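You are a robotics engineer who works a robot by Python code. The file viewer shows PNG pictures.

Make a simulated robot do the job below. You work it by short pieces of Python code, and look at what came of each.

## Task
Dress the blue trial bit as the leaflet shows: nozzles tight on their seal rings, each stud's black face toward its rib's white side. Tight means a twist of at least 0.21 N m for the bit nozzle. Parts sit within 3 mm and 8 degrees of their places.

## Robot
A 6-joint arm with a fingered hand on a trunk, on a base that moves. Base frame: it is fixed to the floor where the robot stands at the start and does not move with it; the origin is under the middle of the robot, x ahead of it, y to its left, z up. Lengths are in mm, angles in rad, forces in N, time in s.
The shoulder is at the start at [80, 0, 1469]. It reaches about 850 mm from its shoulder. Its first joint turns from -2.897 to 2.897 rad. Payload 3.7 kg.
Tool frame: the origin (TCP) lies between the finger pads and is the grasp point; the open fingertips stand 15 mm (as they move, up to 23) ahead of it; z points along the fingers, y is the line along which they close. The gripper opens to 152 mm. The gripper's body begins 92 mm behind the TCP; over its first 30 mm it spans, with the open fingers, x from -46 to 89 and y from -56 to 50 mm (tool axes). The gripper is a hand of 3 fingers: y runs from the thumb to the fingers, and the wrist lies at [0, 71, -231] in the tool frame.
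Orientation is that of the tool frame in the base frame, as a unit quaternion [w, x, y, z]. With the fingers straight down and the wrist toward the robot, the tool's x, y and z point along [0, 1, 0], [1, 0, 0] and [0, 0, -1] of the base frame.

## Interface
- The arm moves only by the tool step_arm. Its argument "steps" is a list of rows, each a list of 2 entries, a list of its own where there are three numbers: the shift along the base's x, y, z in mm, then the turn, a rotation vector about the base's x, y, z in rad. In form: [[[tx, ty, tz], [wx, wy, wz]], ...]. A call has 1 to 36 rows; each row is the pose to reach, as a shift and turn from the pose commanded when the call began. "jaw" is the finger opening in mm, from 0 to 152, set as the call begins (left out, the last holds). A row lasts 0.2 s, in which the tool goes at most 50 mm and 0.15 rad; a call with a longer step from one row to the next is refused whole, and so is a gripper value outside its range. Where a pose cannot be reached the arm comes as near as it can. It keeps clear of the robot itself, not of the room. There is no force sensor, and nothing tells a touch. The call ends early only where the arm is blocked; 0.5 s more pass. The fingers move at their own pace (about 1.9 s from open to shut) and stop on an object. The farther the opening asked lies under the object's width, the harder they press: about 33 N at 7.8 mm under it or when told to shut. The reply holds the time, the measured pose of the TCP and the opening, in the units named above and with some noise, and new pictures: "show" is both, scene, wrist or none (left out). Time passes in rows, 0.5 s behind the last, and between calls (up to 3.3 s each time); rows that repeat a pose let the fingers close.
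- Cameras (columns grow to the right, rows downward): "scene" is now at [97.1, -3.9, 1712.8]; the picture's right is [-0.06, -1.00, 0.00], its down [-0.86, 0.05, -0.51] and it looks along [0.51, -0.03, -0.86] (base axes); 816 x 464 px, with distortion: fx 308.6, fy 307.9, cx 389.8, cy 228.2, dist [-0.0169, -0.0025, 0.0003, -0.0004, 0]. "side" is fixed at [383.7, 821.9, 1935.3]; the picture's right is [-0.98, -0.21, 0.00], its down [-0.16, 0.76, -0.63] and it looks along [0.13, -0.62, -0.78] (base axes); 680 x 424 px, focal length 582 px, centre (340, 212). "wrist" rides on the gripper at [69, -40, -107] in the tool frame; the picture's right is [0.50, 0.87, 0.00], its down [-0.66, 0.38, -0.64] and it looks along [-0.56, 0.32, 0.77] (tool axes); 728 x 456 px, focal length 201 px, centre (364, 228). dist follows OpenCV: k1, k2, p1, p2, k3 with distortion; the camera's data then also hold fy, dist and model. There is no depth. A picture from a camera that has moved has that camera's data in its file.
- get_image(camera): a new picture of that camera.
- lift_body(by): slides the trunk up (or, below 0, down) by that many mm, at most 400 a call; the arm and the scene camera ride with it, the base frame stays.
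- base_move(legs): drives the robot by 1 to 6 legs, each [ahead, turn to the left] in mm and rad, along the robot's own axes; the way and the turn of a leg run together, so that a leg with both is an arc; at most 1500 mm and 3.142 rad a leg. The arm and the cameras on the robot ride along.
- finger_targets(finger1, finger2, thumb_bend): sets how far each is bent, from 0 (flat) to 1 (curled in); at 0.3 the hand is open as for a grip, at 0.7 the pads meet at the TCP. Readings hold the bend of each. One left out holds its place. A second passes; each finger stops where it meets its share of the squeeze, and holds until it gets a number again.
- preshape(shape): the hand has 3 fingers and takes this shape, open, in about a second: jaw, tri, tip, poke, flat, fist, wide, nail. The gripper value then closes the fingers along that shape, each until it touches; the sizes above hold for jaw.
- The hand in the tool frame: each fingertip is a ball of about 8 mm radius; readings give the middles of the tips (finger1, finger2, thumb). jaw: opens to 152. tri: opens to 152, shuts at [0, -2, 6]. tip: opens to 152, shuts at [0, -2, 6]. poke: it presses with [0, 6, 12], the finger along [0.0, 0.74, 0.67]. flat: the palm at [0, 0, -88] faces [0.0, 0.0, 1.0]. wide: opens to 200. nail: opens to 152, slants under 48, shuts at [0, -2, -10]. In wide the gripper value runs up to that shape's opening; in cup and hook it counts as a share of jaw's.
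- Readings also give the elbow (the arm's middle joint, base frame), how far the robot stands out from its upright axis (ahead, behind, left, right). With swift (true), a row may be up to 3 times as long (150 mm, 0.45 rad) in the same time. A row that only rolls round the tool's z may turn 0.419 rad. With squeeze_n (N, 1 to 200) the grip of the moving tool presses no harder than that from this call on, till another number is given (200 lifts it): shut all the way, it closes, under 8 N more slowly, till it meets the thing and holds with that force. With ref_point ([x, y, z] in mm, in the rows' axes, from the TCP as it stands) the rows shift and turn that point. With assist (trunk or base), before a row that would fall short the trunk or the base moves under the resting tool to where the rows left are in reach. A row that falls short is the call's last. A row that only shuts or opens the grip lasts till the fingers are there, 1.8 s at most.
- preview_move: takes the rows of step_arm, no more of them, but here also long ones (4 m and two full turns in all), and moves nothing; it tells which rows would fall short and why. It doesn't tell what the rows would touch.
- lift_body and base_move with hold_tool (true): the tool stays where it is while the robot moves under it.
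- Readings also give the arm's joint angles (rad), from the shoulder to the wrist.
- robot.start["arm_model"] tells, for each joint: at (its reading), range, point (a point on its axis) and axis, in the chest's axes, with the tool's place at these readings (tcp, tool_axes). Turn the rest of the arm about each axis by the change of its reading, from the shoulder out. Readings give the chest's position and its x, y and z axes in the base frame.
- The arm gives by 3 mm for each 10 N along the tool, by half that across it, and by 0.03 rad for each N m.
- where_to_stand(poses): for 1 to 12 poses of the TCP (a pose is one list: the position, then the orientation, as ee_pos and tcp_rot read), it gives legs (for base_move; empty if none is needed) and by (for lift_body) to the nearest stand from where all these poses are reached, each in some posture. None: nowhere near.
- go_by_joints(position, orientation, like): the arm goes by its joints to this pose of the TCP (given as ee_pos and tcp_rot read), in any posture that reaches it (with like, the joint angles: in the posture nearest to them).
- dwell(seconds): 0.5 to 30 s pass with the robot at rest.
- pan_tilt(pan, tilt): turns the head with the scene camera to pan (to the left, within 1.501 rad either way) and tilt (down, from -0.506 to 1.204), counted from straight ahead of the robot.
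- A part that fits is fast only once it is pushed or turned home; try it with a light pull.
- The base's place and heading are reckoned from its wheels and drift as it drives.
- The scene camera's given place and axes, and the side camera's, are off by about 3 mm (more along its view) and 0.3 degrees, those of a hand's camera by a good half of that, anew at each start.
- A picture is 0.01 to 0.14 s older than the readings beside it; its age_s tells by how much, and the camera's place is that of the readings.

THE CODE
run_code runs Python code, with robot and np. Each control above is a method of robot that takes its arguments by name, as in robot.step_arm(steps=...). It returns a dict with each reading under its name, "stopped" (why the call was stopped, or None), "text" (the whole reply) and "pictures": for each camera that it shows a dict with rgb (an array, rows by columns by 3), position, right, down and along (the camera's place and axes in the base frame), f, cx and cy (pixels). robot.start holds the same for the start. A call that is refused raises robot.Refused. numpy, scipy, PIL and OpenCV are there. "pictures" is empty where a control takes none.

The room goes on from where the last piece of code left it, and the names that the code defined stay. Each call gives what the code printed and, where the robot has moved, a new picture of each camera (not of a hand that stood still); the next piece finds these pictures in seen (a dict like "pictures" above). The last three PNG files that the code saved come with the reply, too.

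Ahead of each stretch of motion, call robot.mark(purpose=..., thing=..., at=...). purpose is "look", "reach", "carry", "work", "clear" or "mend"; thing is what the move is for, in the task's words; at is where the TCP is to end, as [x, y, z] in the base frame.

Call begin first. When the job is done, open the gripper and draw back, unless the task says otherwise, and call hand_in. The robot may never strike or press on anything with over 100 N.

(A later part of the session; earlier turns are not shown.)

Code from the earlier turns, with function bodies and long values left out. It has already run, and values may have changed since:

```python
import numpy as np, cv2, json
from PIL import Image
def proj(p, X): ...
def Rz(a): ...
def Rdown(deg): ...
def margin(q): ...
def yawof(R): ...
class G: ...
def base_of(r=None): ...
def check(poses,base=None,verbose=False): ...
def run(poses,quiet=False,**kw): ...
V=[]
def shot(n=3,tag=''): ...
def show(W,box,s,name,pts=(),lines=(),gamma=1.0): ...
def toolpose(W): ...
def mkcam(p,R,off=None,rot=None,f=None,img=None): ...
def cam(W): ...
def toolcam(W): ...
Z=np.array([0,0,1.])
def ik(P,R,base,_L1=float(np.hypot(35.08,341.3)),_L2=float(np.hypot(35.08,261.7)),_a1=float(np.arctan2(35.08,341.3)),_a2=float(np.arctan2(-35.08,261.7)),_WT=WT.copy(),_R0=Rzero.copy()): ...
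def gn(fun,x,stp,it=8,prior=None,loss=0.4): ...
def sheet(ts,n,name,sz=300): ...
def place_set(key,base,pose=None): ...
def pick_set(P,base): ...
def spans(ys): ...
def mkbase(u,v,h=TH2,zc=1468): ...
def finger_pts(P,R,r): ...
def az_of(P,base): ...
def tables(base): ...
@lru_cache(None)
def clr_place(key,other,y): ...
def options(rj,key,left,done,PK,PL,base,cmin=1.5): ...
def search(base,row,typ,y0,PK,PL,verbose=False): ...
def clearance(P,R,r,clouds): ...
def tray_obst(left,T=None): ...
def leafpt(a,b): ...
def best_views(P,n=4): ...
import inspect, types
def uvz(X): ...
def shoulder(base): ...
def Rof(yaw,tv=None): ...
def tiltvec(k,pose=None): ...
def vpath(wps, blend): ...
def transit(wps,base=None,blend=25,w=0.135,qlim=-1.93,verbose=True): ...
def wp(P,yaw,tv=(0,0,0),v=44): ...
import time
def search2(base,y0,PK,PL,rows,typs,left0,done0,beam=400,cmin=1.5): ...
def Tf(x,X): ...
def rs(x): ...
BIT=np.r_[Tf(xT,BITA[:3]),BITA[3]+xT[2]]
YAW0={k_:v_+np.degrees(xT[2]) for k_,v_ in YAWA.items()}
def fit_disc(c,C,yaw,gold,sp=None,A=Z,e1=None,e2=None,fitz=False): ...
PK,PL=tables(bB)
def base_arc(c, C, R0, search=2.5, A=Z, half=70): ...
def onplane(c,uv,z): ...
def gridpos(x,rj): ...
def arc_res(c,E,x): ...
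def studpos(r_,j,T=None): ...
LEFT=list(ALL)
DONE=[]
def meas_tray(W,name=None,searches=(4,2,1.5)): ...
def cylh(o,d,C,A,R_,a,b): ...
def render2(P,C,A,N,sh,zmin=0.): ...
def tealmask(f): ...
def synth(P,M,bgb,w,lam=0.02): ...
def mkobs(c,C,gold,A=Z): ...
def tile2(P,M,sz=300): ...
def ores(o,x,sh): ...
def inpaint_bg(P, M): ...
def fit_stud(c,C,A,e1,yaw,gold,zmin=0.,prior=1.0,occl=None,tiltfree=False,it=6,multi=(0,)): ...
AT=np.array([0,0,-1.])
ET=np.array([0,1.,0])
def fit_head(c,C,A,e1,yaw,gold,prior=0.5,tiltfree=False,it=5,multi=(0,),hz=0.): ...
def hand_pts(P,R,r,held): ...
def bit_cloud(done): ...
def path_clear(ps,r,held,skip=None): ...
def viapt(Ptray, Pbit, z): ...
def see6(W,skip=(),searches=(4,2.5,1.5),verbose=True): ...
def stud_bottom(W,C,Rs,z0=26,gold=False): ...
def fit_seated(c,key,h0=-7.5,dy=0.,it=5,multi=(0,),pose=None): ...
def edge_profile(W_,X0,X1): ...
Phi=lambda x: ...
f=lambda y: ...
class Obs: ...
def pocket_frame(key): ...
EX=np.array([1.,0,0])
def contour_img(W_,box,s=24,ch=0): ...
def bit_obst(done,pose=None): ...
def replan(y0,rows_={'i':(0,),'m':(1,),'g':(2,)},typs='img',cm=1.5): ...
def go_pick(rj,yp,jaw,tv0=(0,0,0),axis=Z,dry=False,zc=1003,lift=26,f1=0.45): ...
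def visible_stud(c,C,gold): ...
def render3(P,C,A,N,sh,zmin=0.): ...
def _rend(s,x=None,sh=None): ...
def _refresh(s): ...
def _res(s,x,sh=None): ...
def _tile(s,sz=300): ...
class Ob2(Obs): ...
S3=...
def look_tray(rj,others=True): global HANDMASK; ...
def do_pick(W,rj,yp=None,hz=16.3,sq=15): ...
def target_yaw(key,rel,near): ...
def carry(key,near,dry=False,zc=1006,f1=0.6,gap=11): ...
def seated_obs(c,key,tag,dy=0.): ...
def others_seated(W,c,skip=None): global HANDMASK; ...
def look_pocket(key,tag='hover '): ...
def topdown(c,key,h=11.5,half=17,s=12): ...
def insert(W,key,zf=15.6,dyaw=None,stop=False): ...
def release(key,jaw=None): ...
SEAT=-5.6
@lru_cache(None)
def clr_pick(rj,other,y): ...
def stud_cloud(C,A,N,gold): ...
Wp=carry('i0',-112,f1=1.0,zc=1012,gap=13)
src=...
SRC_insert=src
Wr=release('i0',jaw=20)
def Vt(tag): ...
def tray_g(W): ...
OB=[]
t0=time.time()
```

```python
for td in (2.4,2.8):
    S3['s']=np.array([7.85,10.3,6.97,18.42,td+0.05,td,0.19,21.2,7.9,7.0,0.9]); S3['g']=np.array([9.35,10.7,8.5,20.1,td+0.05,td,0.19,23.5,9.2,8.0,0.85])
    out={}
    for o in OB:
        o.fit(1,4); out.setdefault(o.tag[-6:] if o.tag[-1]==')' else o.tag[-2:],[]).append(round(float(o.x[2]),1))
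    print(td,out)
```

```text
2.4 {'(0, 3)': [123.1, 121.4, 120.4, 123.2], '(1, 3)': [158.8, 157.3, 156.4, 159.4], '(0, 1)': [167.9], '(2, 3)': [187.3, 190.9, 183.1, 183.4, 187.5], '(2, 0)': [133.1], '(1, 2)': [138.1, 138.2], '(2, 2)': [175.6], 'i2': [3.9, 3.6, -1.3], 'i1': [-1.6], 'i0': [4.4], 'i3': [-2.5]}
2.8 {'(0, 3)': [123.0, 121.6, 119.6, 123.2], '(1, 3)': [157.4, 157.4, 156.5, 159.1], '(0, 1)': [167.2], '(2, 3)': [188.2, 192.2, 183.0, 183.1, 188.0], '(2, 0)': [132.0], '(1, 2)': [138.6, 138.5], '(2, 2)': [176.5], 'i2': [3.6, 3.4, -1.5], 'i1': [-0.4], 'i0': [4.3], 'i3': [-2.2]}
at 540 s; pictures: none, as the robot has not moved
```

```python
S3['s']=np.array([7.85,10.3,6.97,18.42,2.75,2.7,0.19,21.2,7.9,7.0,0.9]); S3['g']=np.array([9.35,10.7,8.5,20.1,2.35,2.3,0.19,23.5,9.2,8.0,0.85])
YAW0.update({(1,2):138.3,(1,3):158,(2,0):135,(2,2):172,(2,3):184})
ts=[]
for tag,rj in (('hover 02b',(1,0)),('at 00',(1,0)),('standB',(1,0)),('at 01',(1,0)),('at 00',(1,1)),('at 01',(1,1)),('centred 02',(1,1)),('lift 02',(1,1)),('lift 02',(2,1)),('hover 01 b',(2,1)),('at 00',(2,1)),('at 01',(2,2))):
    W_=Vt(tag); o=Ob2(cam(W_),tray_g(W_)(rj),Z,EX,YAW0[rj],rj[0]==2,head=True,prior=3,tag=tag).fit(); print(tag,rj,o.x.round(1),'+-%.1f rms %.2f'%(o.sig,o.rms)); ts.append(o.tile())
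sheet(ts,6,'a.png',300)
```

```text
hover 02b (1, 0) [ -0.2  -0.8 176.4] +-6.9 rms 0.38
at 00 (1, 0) [ -0.1  -0.1 193.2] +-6.8 rms 0.85
standB (1, 0) [ -0.4  -0.1 186. ] +-10.7 rms 0.25
at 01 (1, 0) [ -0.9  -0.5 170. ] +-4.2 rms 0.39
at 00 (1, 1) [ -0.   -0.2 124.2] +-10.2 rms 0.32
at 01 (1, 1) [  0.4   0.1 122.6] +-2.4 rms 0.45
centred 02 (1, 1) [  0.   -0.1 121. ] +-1.4 rms 0.20
lift 02 (1, 1) [ -0.1  -0.  121.3] +-1.9 rms 0.21
lift 02 (2, 1) [ -0.5  -0.3 149.2] +-5.7 rms 0.79
hover 01 b (2, 1) [ -0.3  -0.1 150.3] +-5.7 rms 0.72
at 00 (2, 1) [ -0.7   0.6 170.4] +-9.4 rms 0.81
at 01 (2, 2) [ -0.6  -0.2 196.4] +-159.9 rms 2.13
at 540 s; pictures: a.png
```

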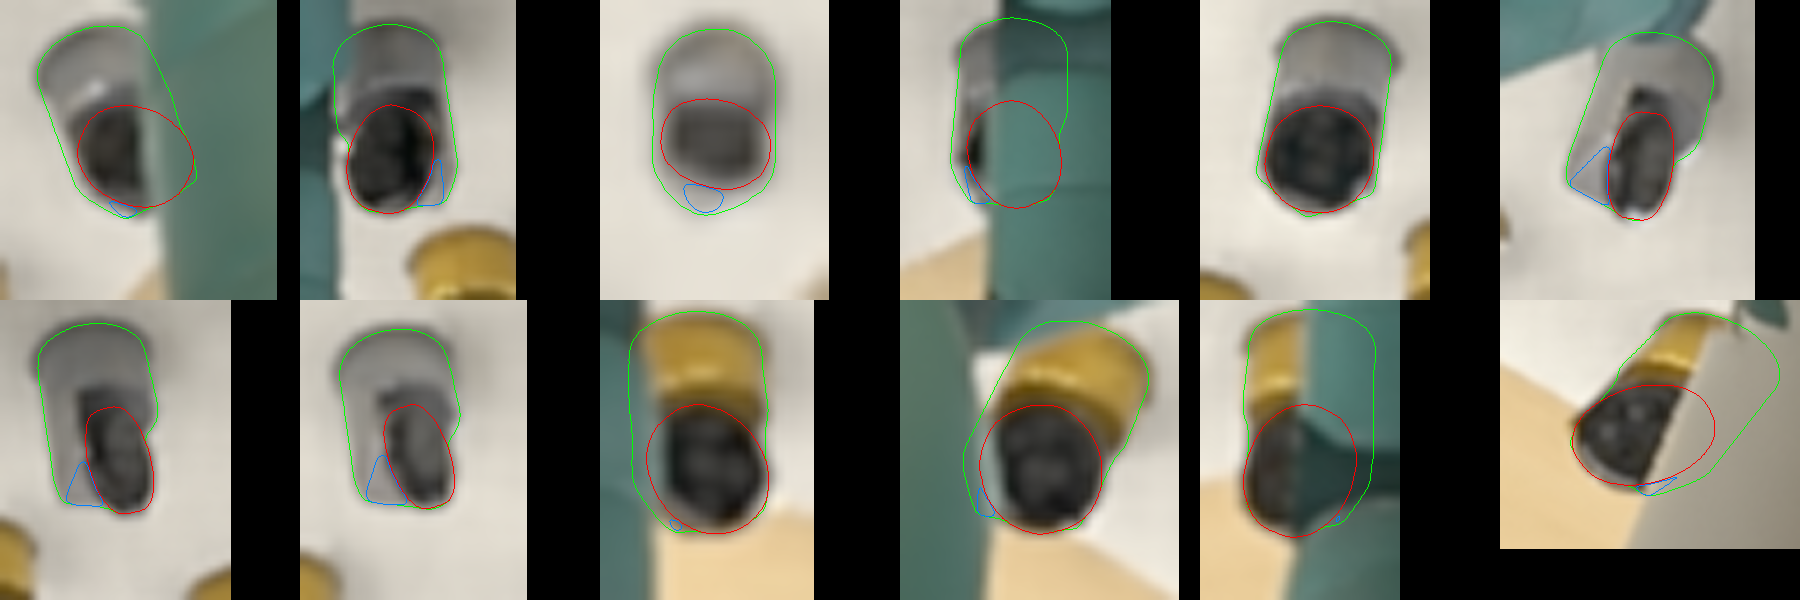

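```python
YAW0.update({(1,0):188,(1,1):121.5,(2,1):157})
PLN=replan(round(G.yaw))
def clr_table(rj,key,y0,y1,st=3):
    k=int(key[1]); dl=np.degrees(BIT[3])+90*k+90-YAW0[rj]; C,A,_=pocket_frame(key); tv=tiltvec(k) if key[0]=='g' else None; b=base_of()
    for yp,yf in zip(np.arange(y0,y1+.1,st),np.arange(y0,y1+.1,st)+dl):
        yf=(yf+180)%360-180
        c1=min([clr_pick(rj,o,round(yp)%120) for o in LEFT if o!=rj]+[99]); c2=min([clr_place(key,o,round(yf)%120) for o in DONE if np.linalg.norm(pocket_frame(o)[0]-C)<60]+[99])
        print('pick %.0f clr %.1f m %.2f | place %.0f clr %.1f m %.2f'%(yp,c1,min(margin(ik(studpos(*rj)+[0,0,h],Rdown(yp),b)) for h in(16,45)),yf,c2,min(margin(ik(C+A*h,Rof(yf,tv),b)) for h in(15,40))))
clr_table((1,1),'m0',-152,-134)
```

```text
cost 9999
pick -152 clr 2.3 m 0.65 | place -160 clr 5.8 m 0.02
pick -149 clr 3.8 m 0.62 | place -157 clr 6.8 m 0.08
pick -146 clr 5.5 m 0.59 | place -154 clr 6.4 m 0.14
pick -143 clr 7.3 m 0.55 | place -151 clr 5.5 m 0.19
pick -140 clr 7.0 m 0.52 | place -148 clr 4.5 m 0.25
pick -137 clr 5.2 m 0.49 | place -145 clr 3.6 m 0.31
pick -134 clr 3.5 m 0.46 | place -142 clr 2.8 m 0.36
at 540 s; pictures: none, as the robot has not moved
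```

```python
L0=list(LEFT); LEFT.remove((1,1)); b=base_of()
for key in ('m0','m1','m2','m3'):
    k=int(key[1]); dl=np.degrees(BIT[3])+90*k+90-YAW0[(1,0)]; C,A,_=pocket_frame(key)
    for yp in range(-204,146,2):
        if yp not in PK[(1,0)]: continue
        yf=(yp+dl+180)%360-180
        c1=clr_pick((1,0),(2,0),yp%120); c2=clr_place(key,'i'+key[1],round(yf)%120); m=min(margin(ik(C+A*h,Rdown(yf),b)) for h in(15,40))
        if min(c1,c2)>0.6 and m>0.03: print(key,'pick',yp,'%.1f'%c1,'place %.0f %.1f m %.2f'%(yf,c2,m))
LEFT[:]=L0
```

```text
m0 pick -188 2.5 place 97 3.1 m 0.03
m0 pick -186 3.4 place 99 2.5 m 0.05
m0 pick -184 4.4 place 101 1.9 m 0.07
m0 pick -182 5.4 place 103 1.3 m 0.09
m0 pick -180 6.3 place 105 0.8 m 0.11
m0 pick -72 0.9 place -147 4.2 m 0.28
m0 pick -70 1.8 place -145 3.6 m 0.31
m0 pick -68 2.5 place -143 3.1 m 0.35
m0 pick -66 3.4 place -141 2.5 m 0.39
m0 pick -64 4.4 place -139 1.9 m 0.42
m0 pick -62 5.4 place -137 1.3 m 0.46
m0 pick -60 6.3 place -135 0.8 m 0.49
m1 pick -192 0.9 place -177 4.2 m 0.17
m1 pick -190 1.8 place -175 3.6 m 0.13
m1 pick -188 2.5 place -173 3.0 m 0.09
m1 pick -186 3.4 place -171 2.4 m 0.05
m2 pick 48 0.9 place 153 4.2 m 0.38
m2 pick 50 1.8 place 155 3.6 m 0.37
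m2 pick 52 2.5 place 157 3.1 m 0.37
m2 pick 54 3.4 place 159 2.5 m 0.36
m2 pick 56 4.4 place 161 1.9 m 0.36
m2 pick 58 5.4 place 163 1.3 m 0.33
m2 pick 60 6.3 place 165 0.8 m 0.29
m3 pick -72 0.9 place 123 4.2 m 0.33
m3 pick -70 1.8 place 125 3.6 m 0.34
m3 pick -68 2.5 place 127 3.0 m 0.36
m3 pick -66 3.4 place 129 2.4 m 0.38
m3 pick -64 4.4 place 131 1.9 m 0.40
m3 pick -62 5.4 place 133 1.3 m 0.42
m3 pick -60 6.3 place 135 0.7 m 0.43
m3 pick 48 0.9 place -117 4.2 m 0.28
m3 pick 50 1.8 place -115 3.6 m 0.26
m3 pick 52 2.5 place -113 3.0 m 0.24
m3 pick 54 3.4 place -111 2.4 m 0.22
m3 pick 56 4.4 place -109 1.9 m 0.20
m3 pick 58 5.4 place -107 1.3 m 0.18
m3 pick 60 6.3 place -105 0.7 m 0.16
at 540 s; pictures: none, as the robot has not moved
```

```python
src=inspect.getsource(search2).replace("for d_ in(-4,4))][::2]","for d_ in(-2,2))]"); exec(src)
PLN=replan(round(G.yaw))
src=inspect.getsource(go_pick).replace("f1=0.45):","f1=0.45,side=None):").replace("P1=G.P+axis*lift;","P0=G.P+(0 if side is None else side); P1=P0+axis*lift;").replace("ps=transit([wp(G.P,G.yaw,tv0),wp(P1,G.yaw,tv0,v=18)","ps=transit([wp(G.P,G.yaw,tv0),wp(P0+axis*4,G.yaw,tv0,v=8),wp(P1,G.yaw,tv0,v=18)").replace("blend=[8,45,18]","blend=[0,8,45,18]")
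exec(src); SRC_go_pick=src
def offc(W,key):
    p,R=W['p6']; C,A,_=pocket_frame(key); t=R.T@(C-p); return R@np.array([t[0]-0.1,t[1]-0.3,0])
print(offc(Wr,'i0'))
Wh=go_pick((1,1),-144,22,side=offc(Wr,'i0')*0.7)
```

```text
cost 1579
    (1, 1) m0 -146 -154 5.5 6.4
    (1, 2) m3 -138 106 9.0 4.5
    (1, 0) m2 54 160 3.4 2.2
    (1, 3) m1 116 162 9.0 3.2
    (2, 1) g1 96 142 4.4 4.6
    (2, 2) g3 40 -108 5.7 9.0
    (2, 0) g0 -130 -152 9.0 9.0
    (2, 3) g2 -222 -112 9.0 8.9
[-1.77  0.59 -0.02]
rows 12 relief 0 margin 0.16 max dq 0.16 reach 509
clear [1, 3, 6, 13, 30, 32, 42, 52, 64, 46, 18, 10]
margin [0.43, 0.37, 0.31, 0.25, 0.19, 0.16, 0.21, 0.29, 0.37, 0.45, 0.54, 0.57]
t 543.1 stop None pos [557.6, -292.6, 818.9] err [-1.69 -2.22  0.2 ] rerr(deg) [ 0.05 -0.67  0.36] yaw -143.6 w 20.5 zc 1469.7
   tips [[16.0, 8.6, 5.8], [-16.1, 9.4, 6.1], [-0.9, -19.6, 5.6]] q [0.539, 0.003, 0.0, 1.398, 0.714, -1.447, 1.445]
tray shift [-0.72 -1.41  0.  ] rot 0.14 rms 0.25 [(0, 2), (1, 0), (1, 1), (1, 2), (1, 3), (2, 0), (2, 1), (2, 2), (2, 3)] | pose err [-3.25 -2.   -0.35] | ee err [-1.69 -2.22  0.2 ]
   (1, 1) yaw 122.2 +-2.1 (was 122) off [-0.  -0.1] rms 0.27
   (1, 3) yaw 161.2 +-1.6 (was 158) off [ 0.  -0.1] rms 0.39
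   (2, 0) yaw 137.5 +-1.3 (was 135) off [-0.1 -0. ] rms 1.18
   (2, 1) yaw 157.9 +-1.9 (was 157) off [ 0.  -0.2] rms 2.10
   (2, 2) yaw 170.5 +-1.3 (was 172) off [-0.  0.] rms 1.85
   (2, 3) yaw 186.1 +-1.1 (was 184) off [-0.   0.2] rms 1.45
stud in tool [ 0.9  -2.13 42.67]
at 543 s; pictures: scene, wrist, side, a.png
```

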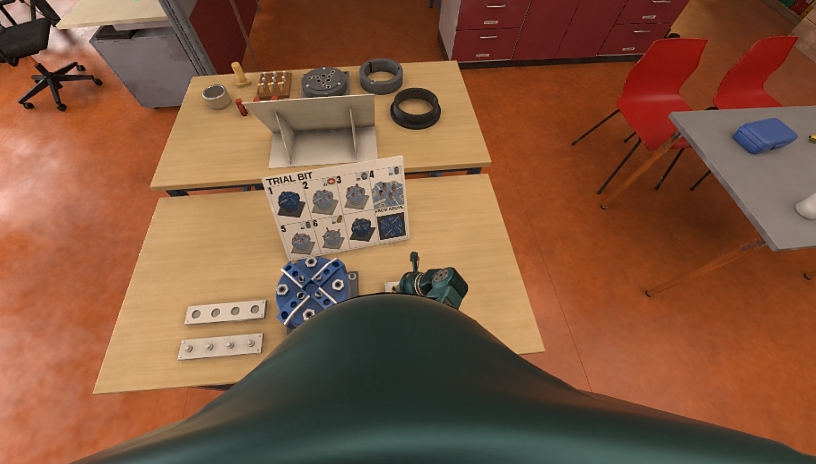

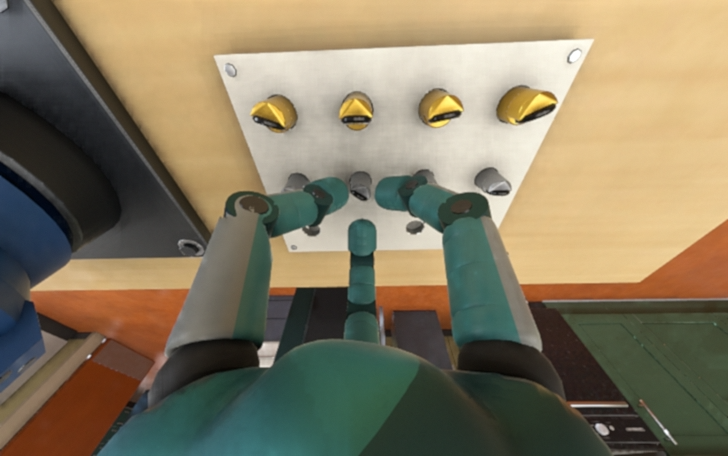

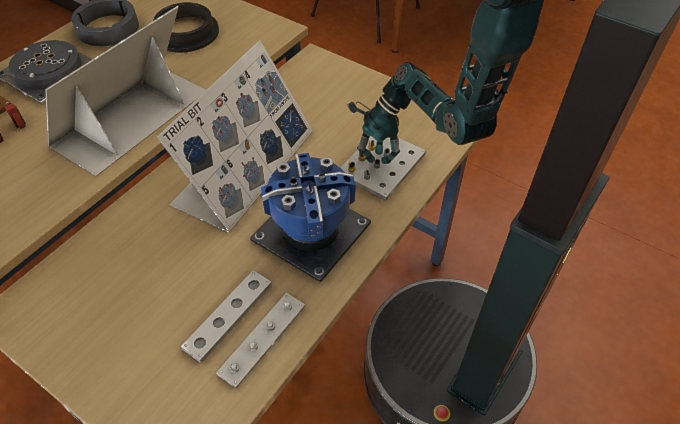

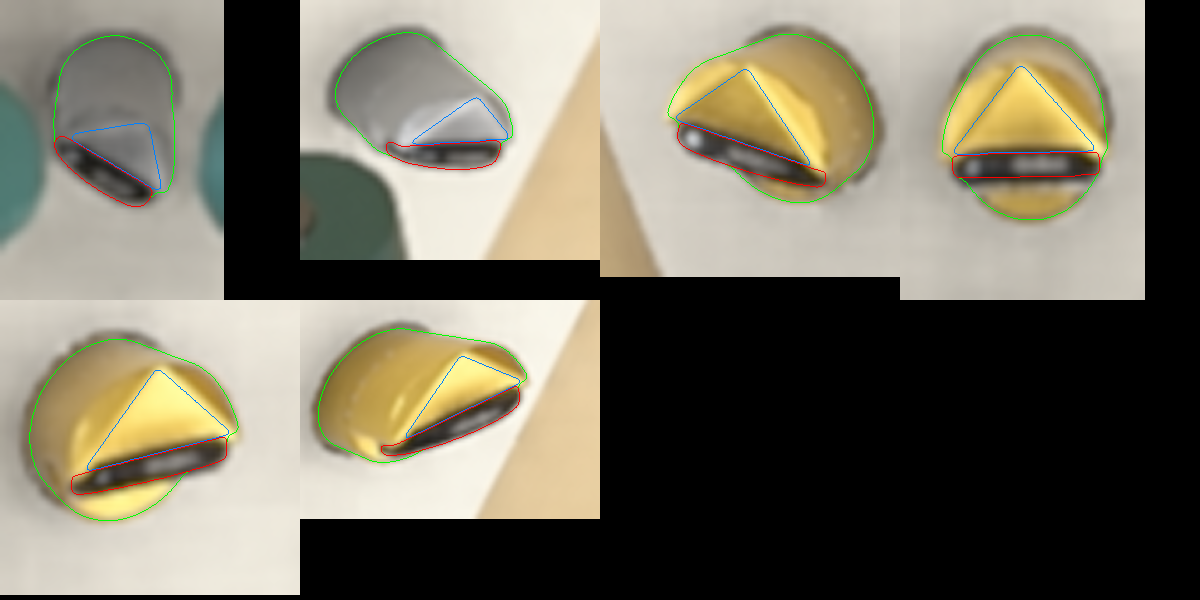

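```python
YAW0.update({(1,1):121.8,(1,3):159.5,(2,0):137.3,(2,1):157.9,(2,2):170.7,(2,3):185})
Wg=do_pick(Wh,(1,1))
if Wg is not None: ps=carry('m0',-152,dry=True,zc=1010,gap=12)
```

```text
shift [  2.7    0.87 -26.34]
tray shift [ 1.74 -0.86  0.68] rot 0.07 rms 0.30 [(0, 0), (0, 2), (1, 3), (2, 0), (2, 1), (2, 2), (2, 3)] | pose err [ 1.08 -1.94 -0.08] | ee err [ 1.81 -1.89 -0.16]
stud in tool [-1.47  1.58 15.88]
NOT CENTRED
at 544 s; pictures: scene, wrist, side
```

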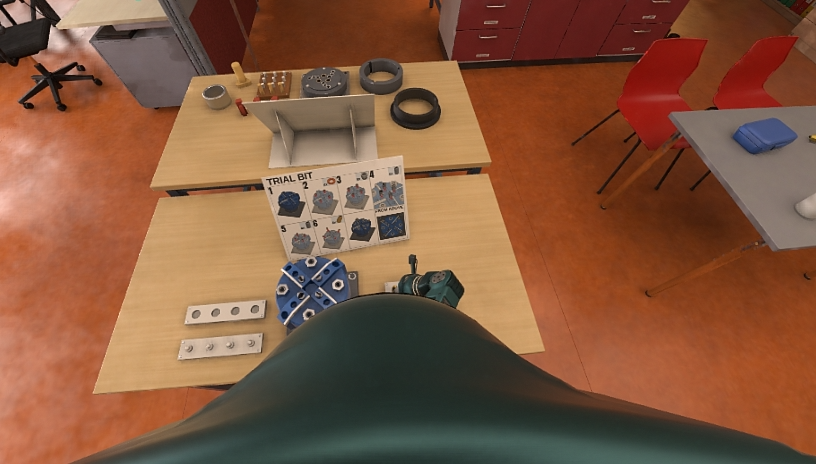

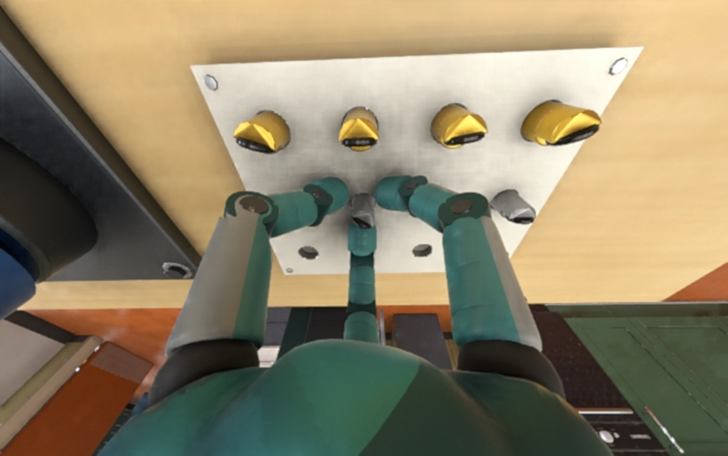

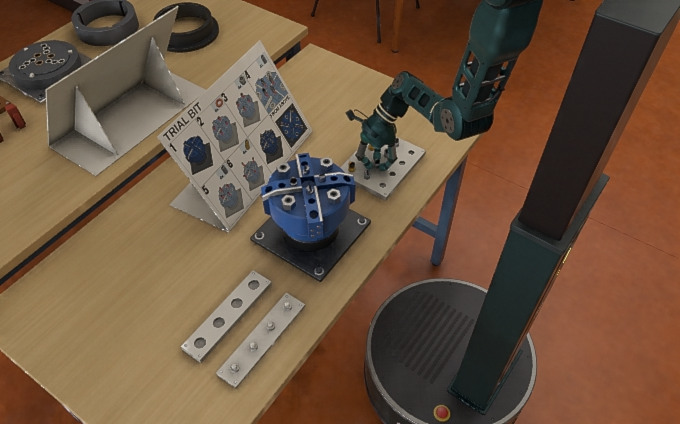

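```python
EMEAN=np.array([0.4,-0.7,-0.7])
def close_on(rj,sq=15):
    r=run([(G.P,G.R)],jaw=0,squeeze_n=sq); yp=G.yaw
    W3=shot(6,'grip %d%d'%rj); g_,p,R=meas_tray(W3); t=R.T@(g_(rj)-p); print('stud in tool',t.round(2))
    ex_=(YAW0[rj]-yawof(R))%360
    o=Ob2(toolcam(W3),t,AT,ET,ex_,rj[0]==2,head=True,prior=0.7,tag=W3['tag']).fit(); print('in hand: face %.1f +-%.1f (expected %.1f) head'%(o.x[2],o.sig,ex_),o.pose()[0].round(2),'rms %.2f'%o.rms)
    G.held=dict(rj=rj,t=t,head=o.pose()[0],rel=0.5*(o.x[2]+ex_),gold=rj[0]==2); LEFT.remove(rj)
    sheet([show(W3,(334,175,394,245),7,None,gamma=0.7),o.tile(490)],2,'b.png',490); return W3
def do_pick(W,rj,yp=None,hz=16.3,sq=15):
    p,R=toolpose(W); C=W['g'](rj); yp=G.yaw if yp is None else yp; Rn=Rz(np.radians(yp-G.yaw))@R
    e=(p-(C-studpos(*rj)))-G.P; d=C-(p+Rn@np.array([0.1,0.3,hz]))+np.array([.55,.55,.3])*(e-EMEAN); Pg=G.P+d; print('arm offset',e.round(2),'shift',d.round(2))
    ps=transit([wp(G.P,G.yaw),wp(np.r_[Pg[:2],G.P[2]-7],yp,v=9),wp(Pg,yp,v=11)],blend=3,verbose=False)
    assert check(ps)>0.03
    r=run(ps,quiet=True); G.yaw=yp
    W2=shot(4,'at %d%d'%rj); g_,p,R=meas_tray(W2); t=R.T@(g_(rj)-p); print('stud in tool',t.round(2))
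    if np.hypot(t[0]-0.1,t[1]-0.3)>1.7 or abs(t[2]-hz)>1.8: print('NOT CENTRED'); G.off=R@(t-[0.1,0.3,hz]); return None
    return close_on(rj,sq)
d=G.R@np.array([-1.57,1.28,0])*0.85; print(d)
r=run([(G.P+d,G.R)])
Wg=close_on((1,1))
ps=carry('m0',-152,dry=True,zc=1010,gap=12)
```

```text
[-1.66  0.44  0.  ]
t 544.7 stop None pos [561.6, -291.0, 791.3] err [ 1.27 -1.93 -1.06] rerr(deg) [ 0.05 -0.67  0.36] yaw -143.6 w 20.5 zc 1469.7
   tips [[16.0, 8.6, 5.8], [-16.1, 9.4, 6.1], [-0.9, -19.6, 5.6]] q [0.527, 0.037, 0.0, 1.25, 0.728, -1.353, 1.377]
t 545.7 stop None pos [561.4, -290.7, 790.8] err [ 1.07 -1.63 -1.56] rerr(deg) [ 0.05 -0.67  0.36] yaw -143.6 w 11.6 zc 1469.7
   tips [[12.5, 6.8, 6.3], [-11.6, 6.9, 6.0], [0.6, -12.3, 4.9]] q [0.527, 0.037, 0.0, 1.25, 0.728, -1.353, 1.377]
tray shift [ 0.99 -0.77 -0.27] rot 0.08 rms 0.27 [(0, 0), (0, 2), (1, 0), (1, 3), (2, 0), (2, 1), (2, 2), (2, 3)] | pose err [ 0.28 -1.45 -1.64] | ee err [ 1.07 -1.63 -1.56]
stud in tool [ 0.26  0.71 15.28]
in hand: face 266.4 +-2.6 (expected 265.4) head [ 0.27  0.66 15.28] rms 0.40
rows 14 relief 0 margin 0.16 max dq 0.18 reach 527
yaw -144.0 -> -152.8 clear [10, 13, 22, 31, 48, 67, 61, 55, 31, 22, 6, 7, 5, 5]
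margin [0.65, 0.61, 0.54, 0.49, 0.46, 0.42, 0.38, 0.35, 0.39, 0.43, 0.32, 0.22, 0.16, 0.17]
at 546 s; pictures: scene, wrist, side, b.png
```

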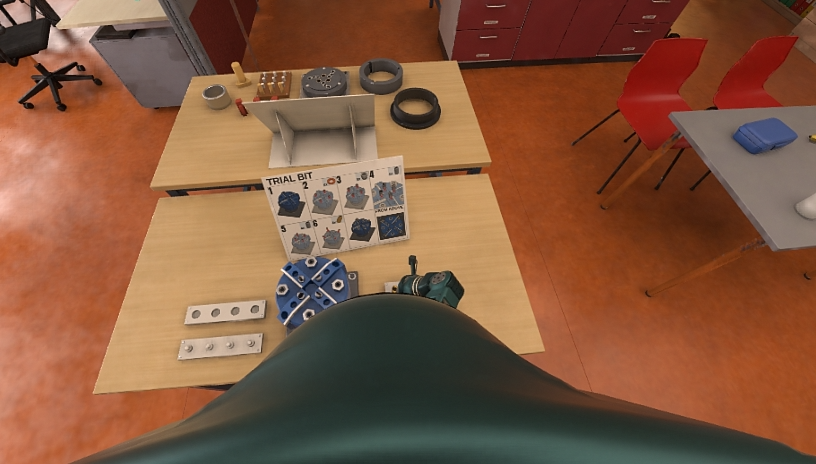

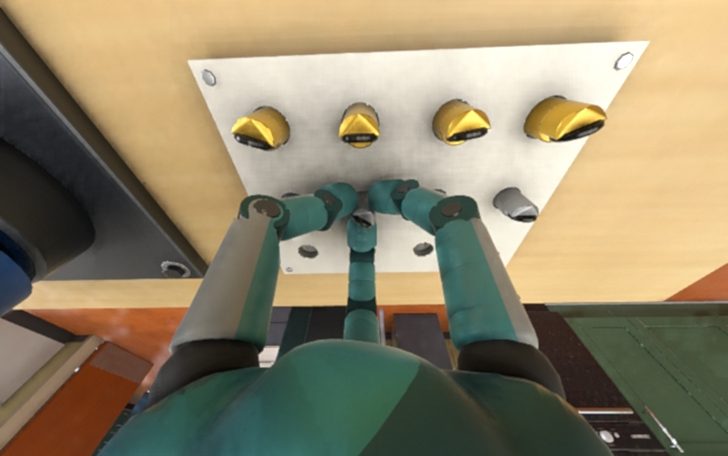

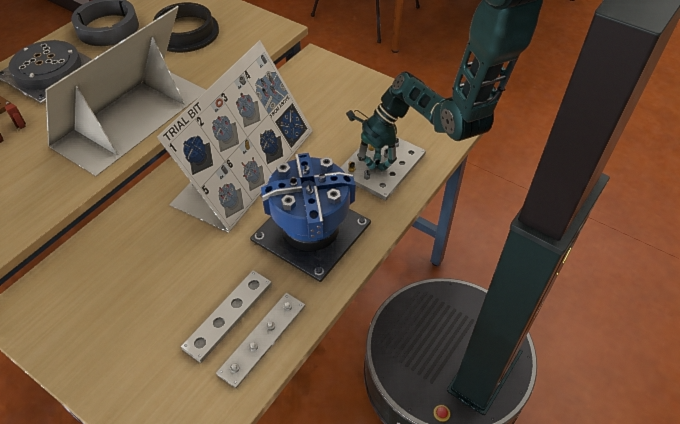

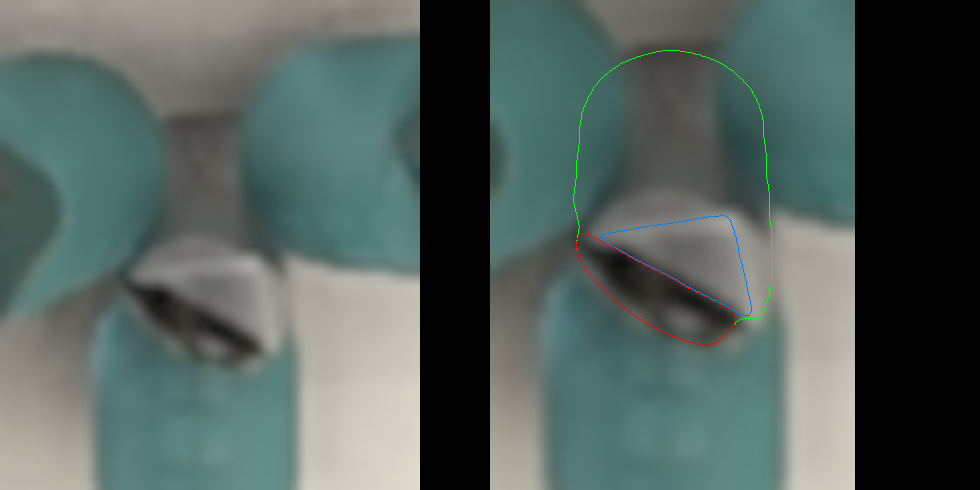

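```python
src=inspect.getsource(carry).replace("gap=11):","gap=11,up=19):").replace("14*A","up*A"); exec(src); SRC_carry=src
Wp=carry('m0',-152,zc=1012,gap=12)
```

```text
rows 14 relief 0 margin 0.16 max dq 0.18 reach 527
yaw -144.0 -> -152.8 clear [10, 13, 23, 32, 52, 66, 60, 52, 29, 25, 10, 11, 9, 5]
margin [0.65, 0.61, 0.53, 0.49, 0.45, 0.41, 0.36, 0.35, 0.4, 0.39, 0.28, 0.19, 0.16, 0.17]
t 549.0 stop None pos [735.5, -19.0, 983.3] err [-0.1  -0.67 -1.36] rerr(deg) [-0.16 -0.71  0.11] yaw -152.7 w 11.7 zc 1469.7
   tips [[12.5, 6.8, 6.3], [-11.6, 6.9, 6.0], [0.6, -12.3, 4.9]] q [-0.555, 0.162, 0.0, 1.834, 0.215, -1.321, 2.826]
6dof: corr [-0.84  0.36 -0.29] [-0.2  -0.02 -0.03] med 0.11 n 107 273 | tool-cmd [-2.09  0.64 -1.54] [-0.4  -0.56  0.14]
pocket in tool [ 1.41 -0.66 35.07] axis [ 0.01 -0.01 -1.  ]
in hand: face 264.7 +-2.2 (was 265.9) head [ 0.39  1.13 15.28] (was [ 0.27  0.66 15.28] ) rms 0.30 | face error -1.0
end of stud [24.4 24.1 24.2 23.9 23.7 23.9 24. ] expected 23.5
   seated i1 face err 2.0 +-7.8 off [-0.   0.3 -0.5] rms 0.98 view az 137 el 43
at 549 s; pictures: scene, wrist, side, a.png
```

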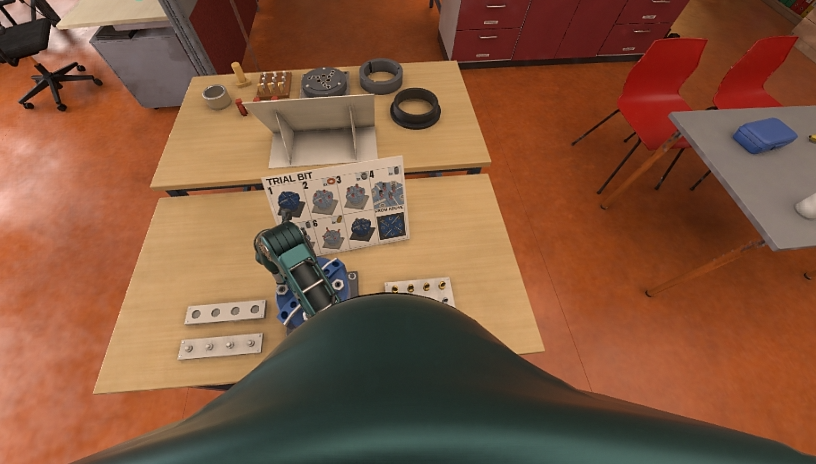

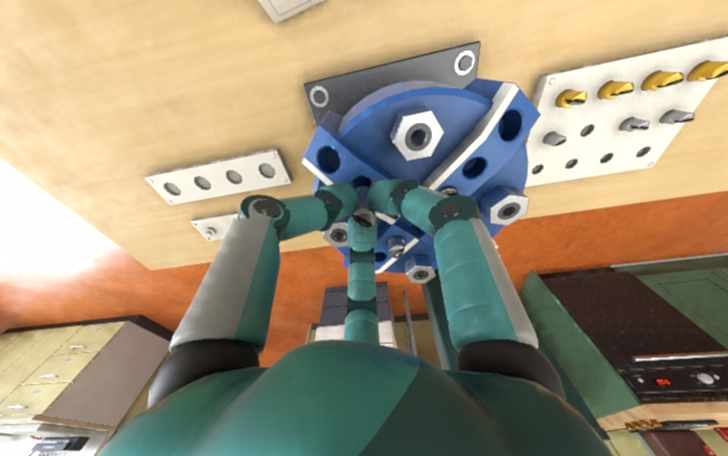

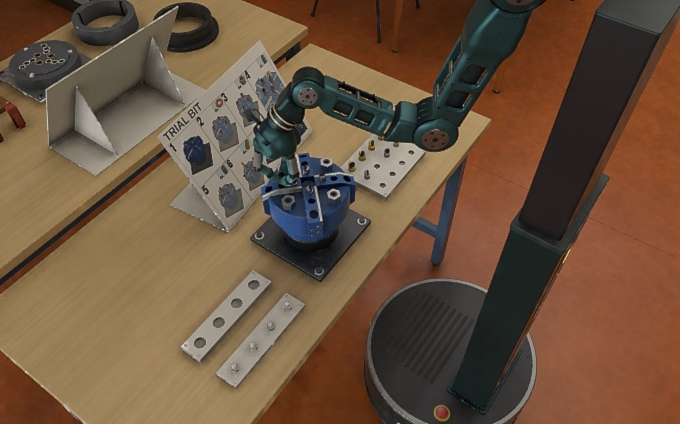

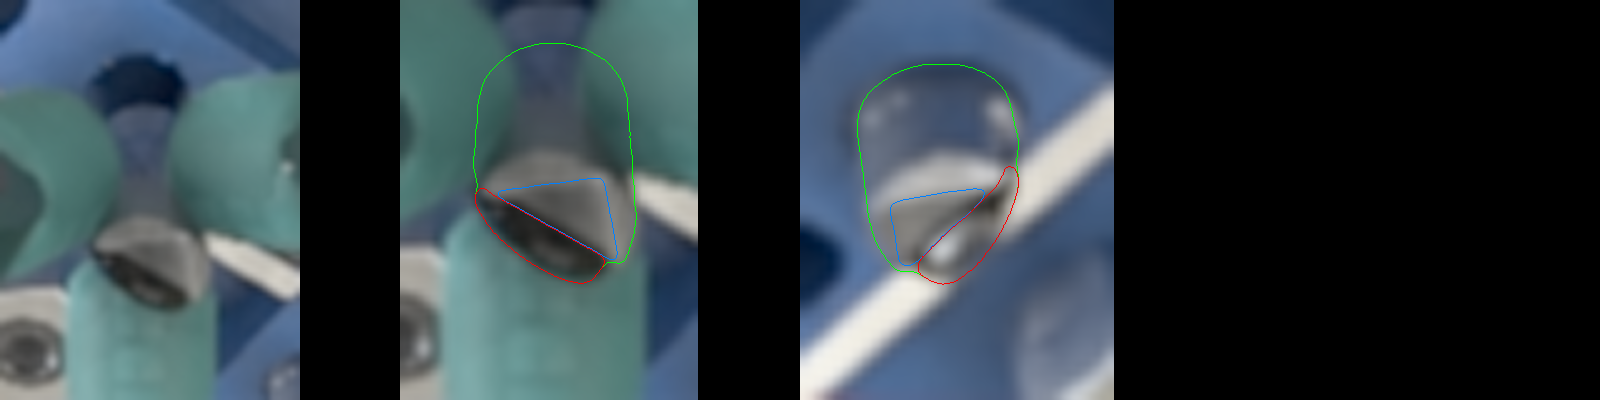

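```python
EMB=np.array([-0.3,-0.3,-0.9])
src=SRC_insert.replace("print('end',","e=0.4*(p-G.P-EMB); dl=dl+e-(e@A)*A; print('end',"); exec(src); SRC_insert=src
Wd=insert(Wp,'m0',dyaw=0)
```

```text
end [ 0.47  0.98 24.58] lateral [1.28 0.23 0.  ] gap 10.5 turn 0.0
t 550.7 stop None pos [737.9, -19.7, 964.2] err [ 1.03 -1.59 -1.01] rerr(deg) [-0.16 -0.71  0.11] yaw -152.7 w 12.1 zc 1469.7
   tips [[12.5, 6.8, 6.3], [-11.6, 6.9, 6.0], [0.6, -12.3, 4.9]] q [-0.553, 0.152, 0.0, 1.772, 0.222, -1.251, 2.806]
6dof: corr [-0.74 -0.17 -0.25] [-0.12 -0.01 -0.06] med 0.10 n 93 255 | tool-cmd [-1.3  -0.1  -1.47] [-0.25 -0.7   0.12]
pocket in tool [ 0.22  0.88 15.66] axis [ 0.01 -0.01 -1.  ]
in hand: face 265.7 +-1.8 (was 264.7) head [ 0.37  1.3  15.28] (was [ 0.39  1.13 15.28] ) rms 0.22 | face error -0.1
   seated i1 face err 8.0 +-5.5 off [-0.   0.4 -0.5] rms 0.71 view az 137 el 38
   seated i0 face err -2.1 +-3.4 off [-0.5 -0.  -0.1] rms 0.66 view az -132 el 50
at 551 s; pictures: scene, wrist, side, a.png
```

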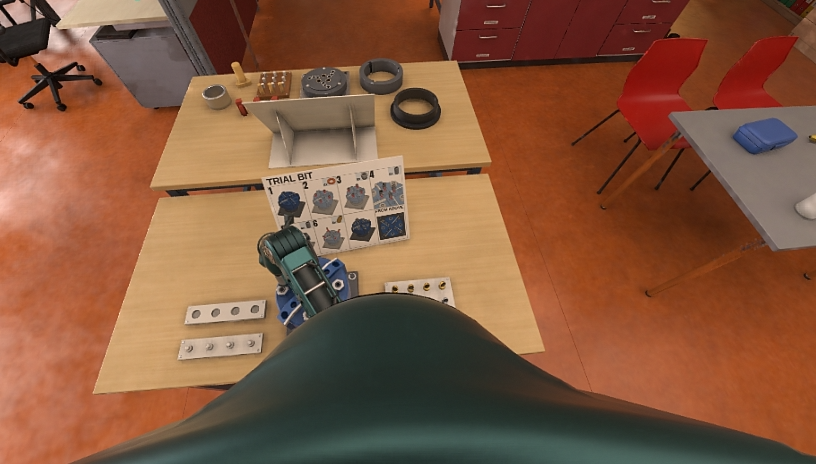

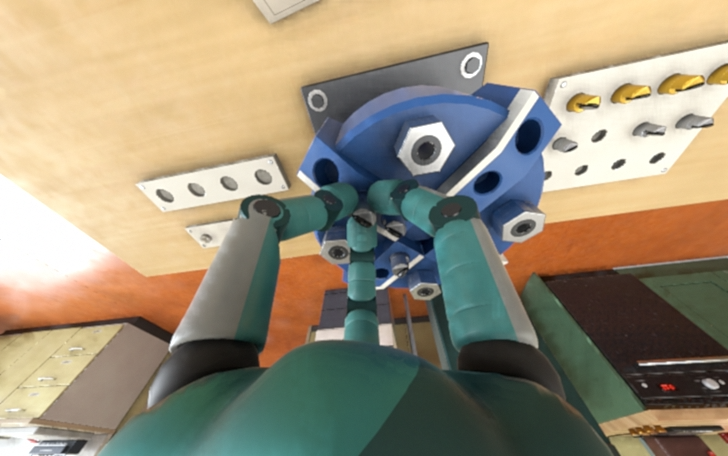

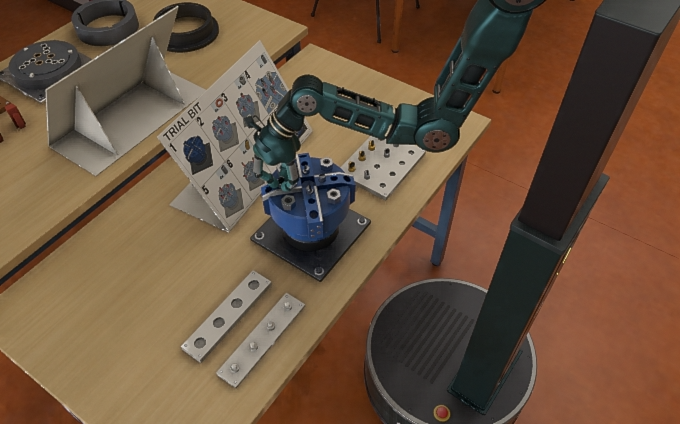

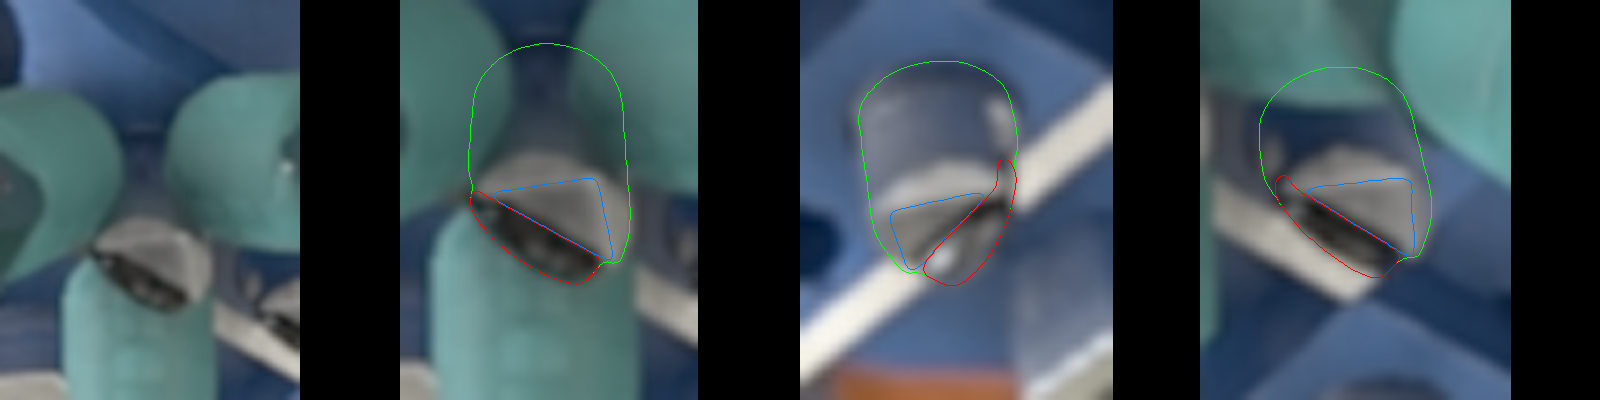

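```python
Wr=release('m0',jaw=20)
for tag in ('hover m0','deep m0','released m0'):
    W_=Vt(tag); c=mkcam(*W_['p6'],img=W_['f32']); o=Ob2(c,studpos(1,0),Z,EX,188,False,head=True,prior=0.3).fit(1,6).fit(); print(tag,o.x.round(1),o.sig)
Image.fromarray(o.tile(400)).save('c.png')
PLN=replan(round(G.yaw))
```

```text
t 551.8 stop None pos [737.9, -19.7, 964.5] err [ 1.03 -1.59 -0.71] rerr(deg) [-0.16 -0.71  0.11] yaw -152.7 w 20.2 zc 1469.7
   tips [[15.0, 8.8, 6.7], [-15.6, 9.0, 5.8], [-0.8, -16.0, 5.2]] q [-0.553, 0.152, 0.0, 1.773, 0.222, -1.253, 2.806]
6dof: corr [-0.7  -0.27 -0.21] [-0.05 -0.01 -0.12] med 0.11 n 91 254 | tool-cmd [-1.23 -0.13 -1.06] [-0.2  -0.72  0.07]
pocket in tool [ 0.18  0.94 16.07]
SEATED m0 face err -2.6 +-2.6 off [ 0.  -0.1 -0.6] rms 0.34 [122.  74.  35.   9.   0.  16.  43.  72. 104.]
hover m0 [  0.5  -1.1 184. ] 2.3252973212123775
deep m0 [  1.   -0.3 183.6] 2.3079352492054195
released m0 [  1.1   0.2 182.9] 2.237848632150469
cost 1443
    (1, 2) m3 -138 106 9.0 4.5
    (1, 0) m2 54 160 3.2 2.2
    (1, 3) m1 116 160 9.0 2.5
    (2, 1) g1 96 142 4.5 4.6
    (2, 2) g3 40 -108 5.6 9.0
    (2, 0) g0 -128 -152 9.0 9.0
    (2, 3) g2 -222 -114 9.0 8.2
at 552 s; pictures: scene, wrist, side, b.png, c.png
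```

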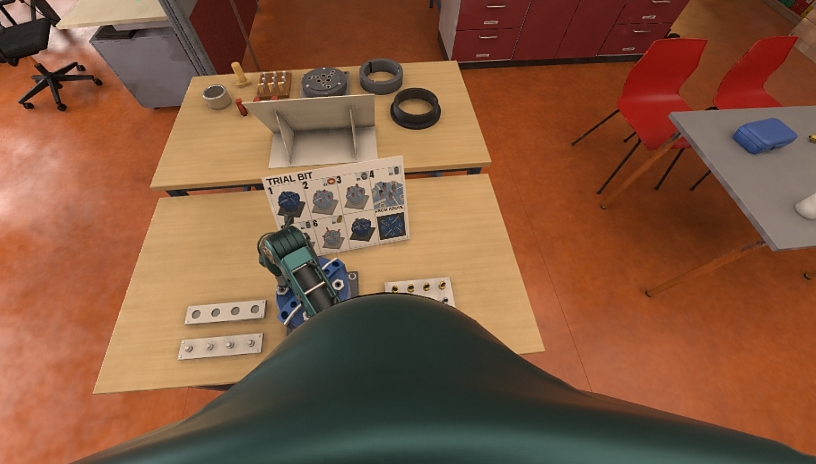

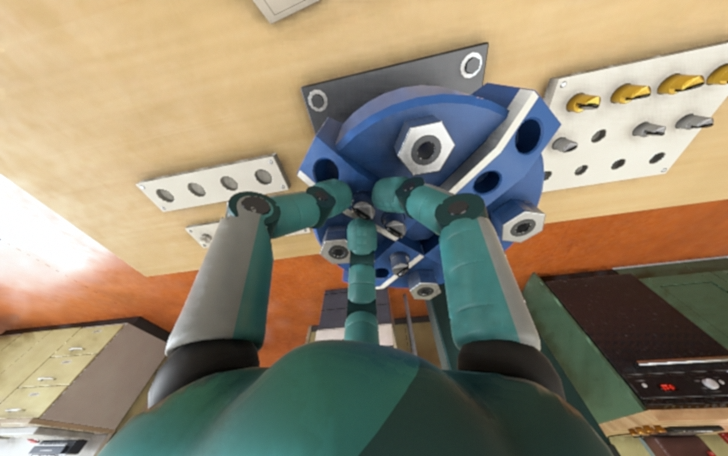

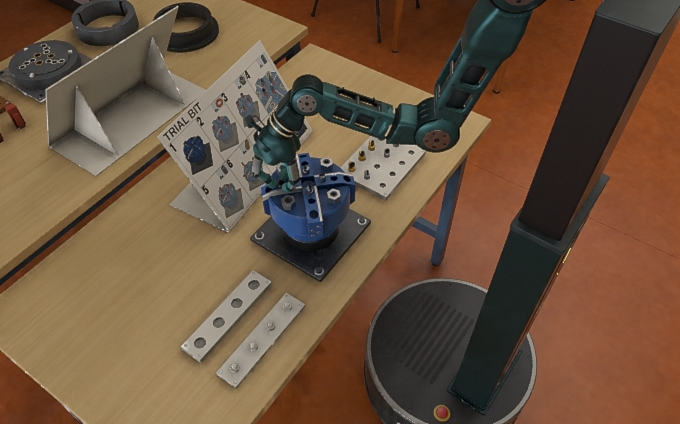

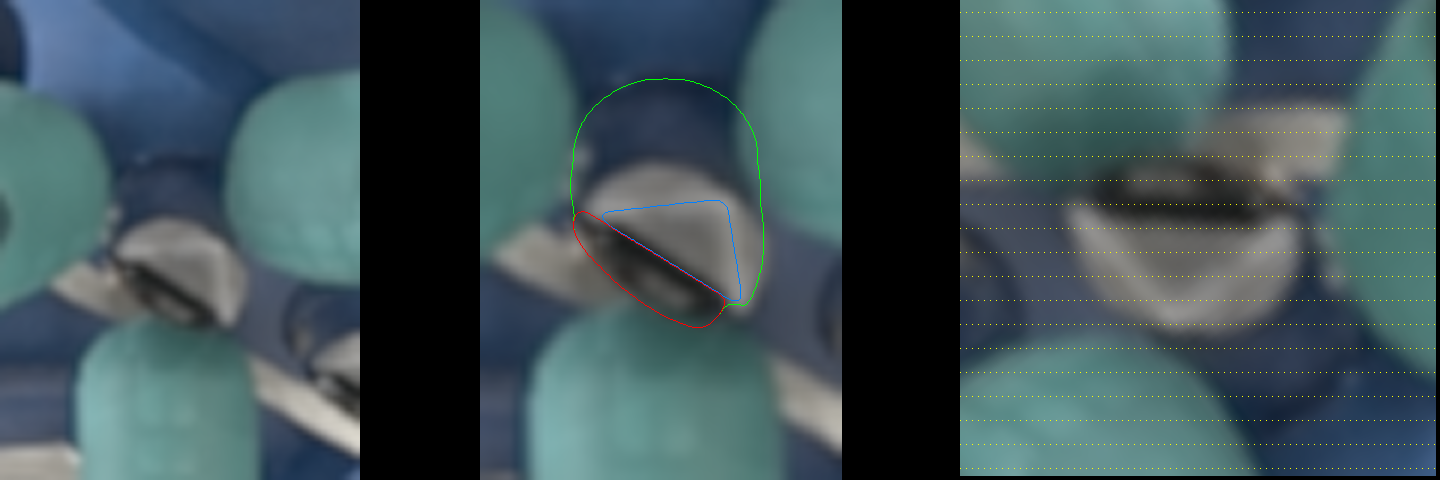

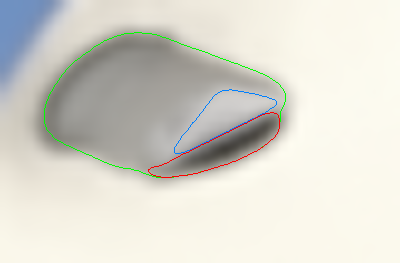

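```python
YAW0[(1,0)]=184; clr_pick.cache_clear(); b=base_of()
for key in ('m1','m2','m3'):
    k=int(key[1]); dl=np.degrees(BIT[3])+90*k+90-YAW0[(1,0)]; C,A,_=pocket_frame(key)
    for yp in range(-204,146,2):
        if yp not in PK[(1,0)]: continue
        yf=(yp+dl+180)%360-180
        c1=clr_pick((1,0),(2,0),yp%120); c2=clr_place(key,'i'+key[1],round(yf)%120); m=min(margin(ik(C+A*h,Rdown(yf),b)) for h in(15,40))
        if min(c1,c2)>0.0 and m>0.03: print(key,'pick',yp,'%.1f'%c1,'place %.0f %.1f m %.2f'%(yf,c2,m))
PLN=replan(round(G.yaw),cm=0.5)
# check of the finger model against the pictures
W_=Vt('released m0'); c=toolcam(W_); X,rad=finger_pts(np.zeros(3),np.eye(3),18)
a=show(W_,(230,160,500,300),5,None,gamma=0.8); U=proj(c,X)
for x,u,r_ in zip(X,U,rad):
    d=np.linalg.norm(x-c['position']); cv2.circle(a,(int((u[0]-230)*5),int((u[1]-160)*5)),int(5*201*r_/((x-c['position'])@c['along'])),(255,0,0),1)
Image.fromarray(a).save('a.png')
```

```text
m1 pick -194 0.2 place -175 3.6 m 0.13
m1 pick -192 0.9 place -173 3.0 m 0.09
m1 pick -190 1.7 place -171 2.4 m 0.05
m1 pick -104 2.7 place -85 0.7 m 0.12
m1 pick -102 1.7 place -83 1.4 m 0.10
m1 pick -100 0.7 place -81 2.1 m 0.08
m1 pick 136 2.7 place 155 0.7 m 0.43
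m1 pick 138 1.7 place 157 1.4 m 0.44
m1 pick 140 0.7 place 159 2.1 m 0.46
m2 pick 16 2.7 place 125 0.7 m 0.22
m2 pick 18 1.7 place 127 1.4 m 0.24
m2 pick 20 0.7 place 129 2.1 m 0.26
m2 pick 46 0.2 place 155 3.6 m 0.38
m2 pick 48 0.9 place 157 3.1 m 0.37
m2 pick 50 1.7 place 159 2.5 m 0.37
m2 pick 52 2.4 place 161 1.9 m 0.36
m2 pick 54 3.2 place 163 1.3 m 0.33
m2 pick 56 4.2 place 165 0.8 m 0.29
m2 pick 58 5.1 place 167 0.2 m 0.26
m2 pick 136 2.7 place -115 0.7 m 0.26
m2 pick 138 1.7 place -113 1.4 m 0.24
m2 pick 140 0.7 place -111 2.1 m 0.22
m3 pick -104 2.7 place 95 0.7 m 0.06
m3 pick -102 1.7 place 97 1.4 m 0.08
m3 pick -100 0.7 place 99 2.1 m 0.10
m3 pick -74 0.2 place 125 3.6 m 0.35
m3 pick -72 0.9 place 127 3.0 m 0.36
m3 pick -70 1.7 place 129 2.4 m 0.38
m3 pick -68 2.4 place 131 1.9 m 0.40
m3 pick -66 3.2 place 133 1.3 m 0.42
m3 pick -64 4.2 place 135 0.7 m 0.43
m3 pick -62 5.1 place 137 0.2 m 0.45
m3 pick 16 2.7 place -145 0.7 m 0.50
m3 pick 18 1.7 place -143 1.4 m 0.51
m3 pick 20 0.7 place -141 2.1 m 0.49
m3 pick 46 0.2 place -115 3.6 m 0.26
m3 pick 48 0.9 place -113 3.0 m 0.24
m3 pick 50 1.7 place -111 2.4 m 0.22
m3 pick 52 2.4 place -109 1.9 m 0.21
m3 pick 54 3.2 place -107 1.3 m 0.19
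m3 pick 56 4.2 place -105 0.7 m 0.17
m3 pick 58 5.1 place -103 0.2 m 0.15
cost 1455
    (1, 2) m3 -138 106 9.0 4.5
    (1, 0) m2 52 162 2.4 1.6
    (1, 3) m1 116 160 9.0 2.5
    (2, 1) g1 96 142 4.5 4.6
    (2, 2) g3 40 -108 5.6 9.0
    (2, 0) g0 -128 -152 9.0 9.0
    (2, 3) g2 -222 -114 9.0 8.2
at 552 s; pictures: a.png
```

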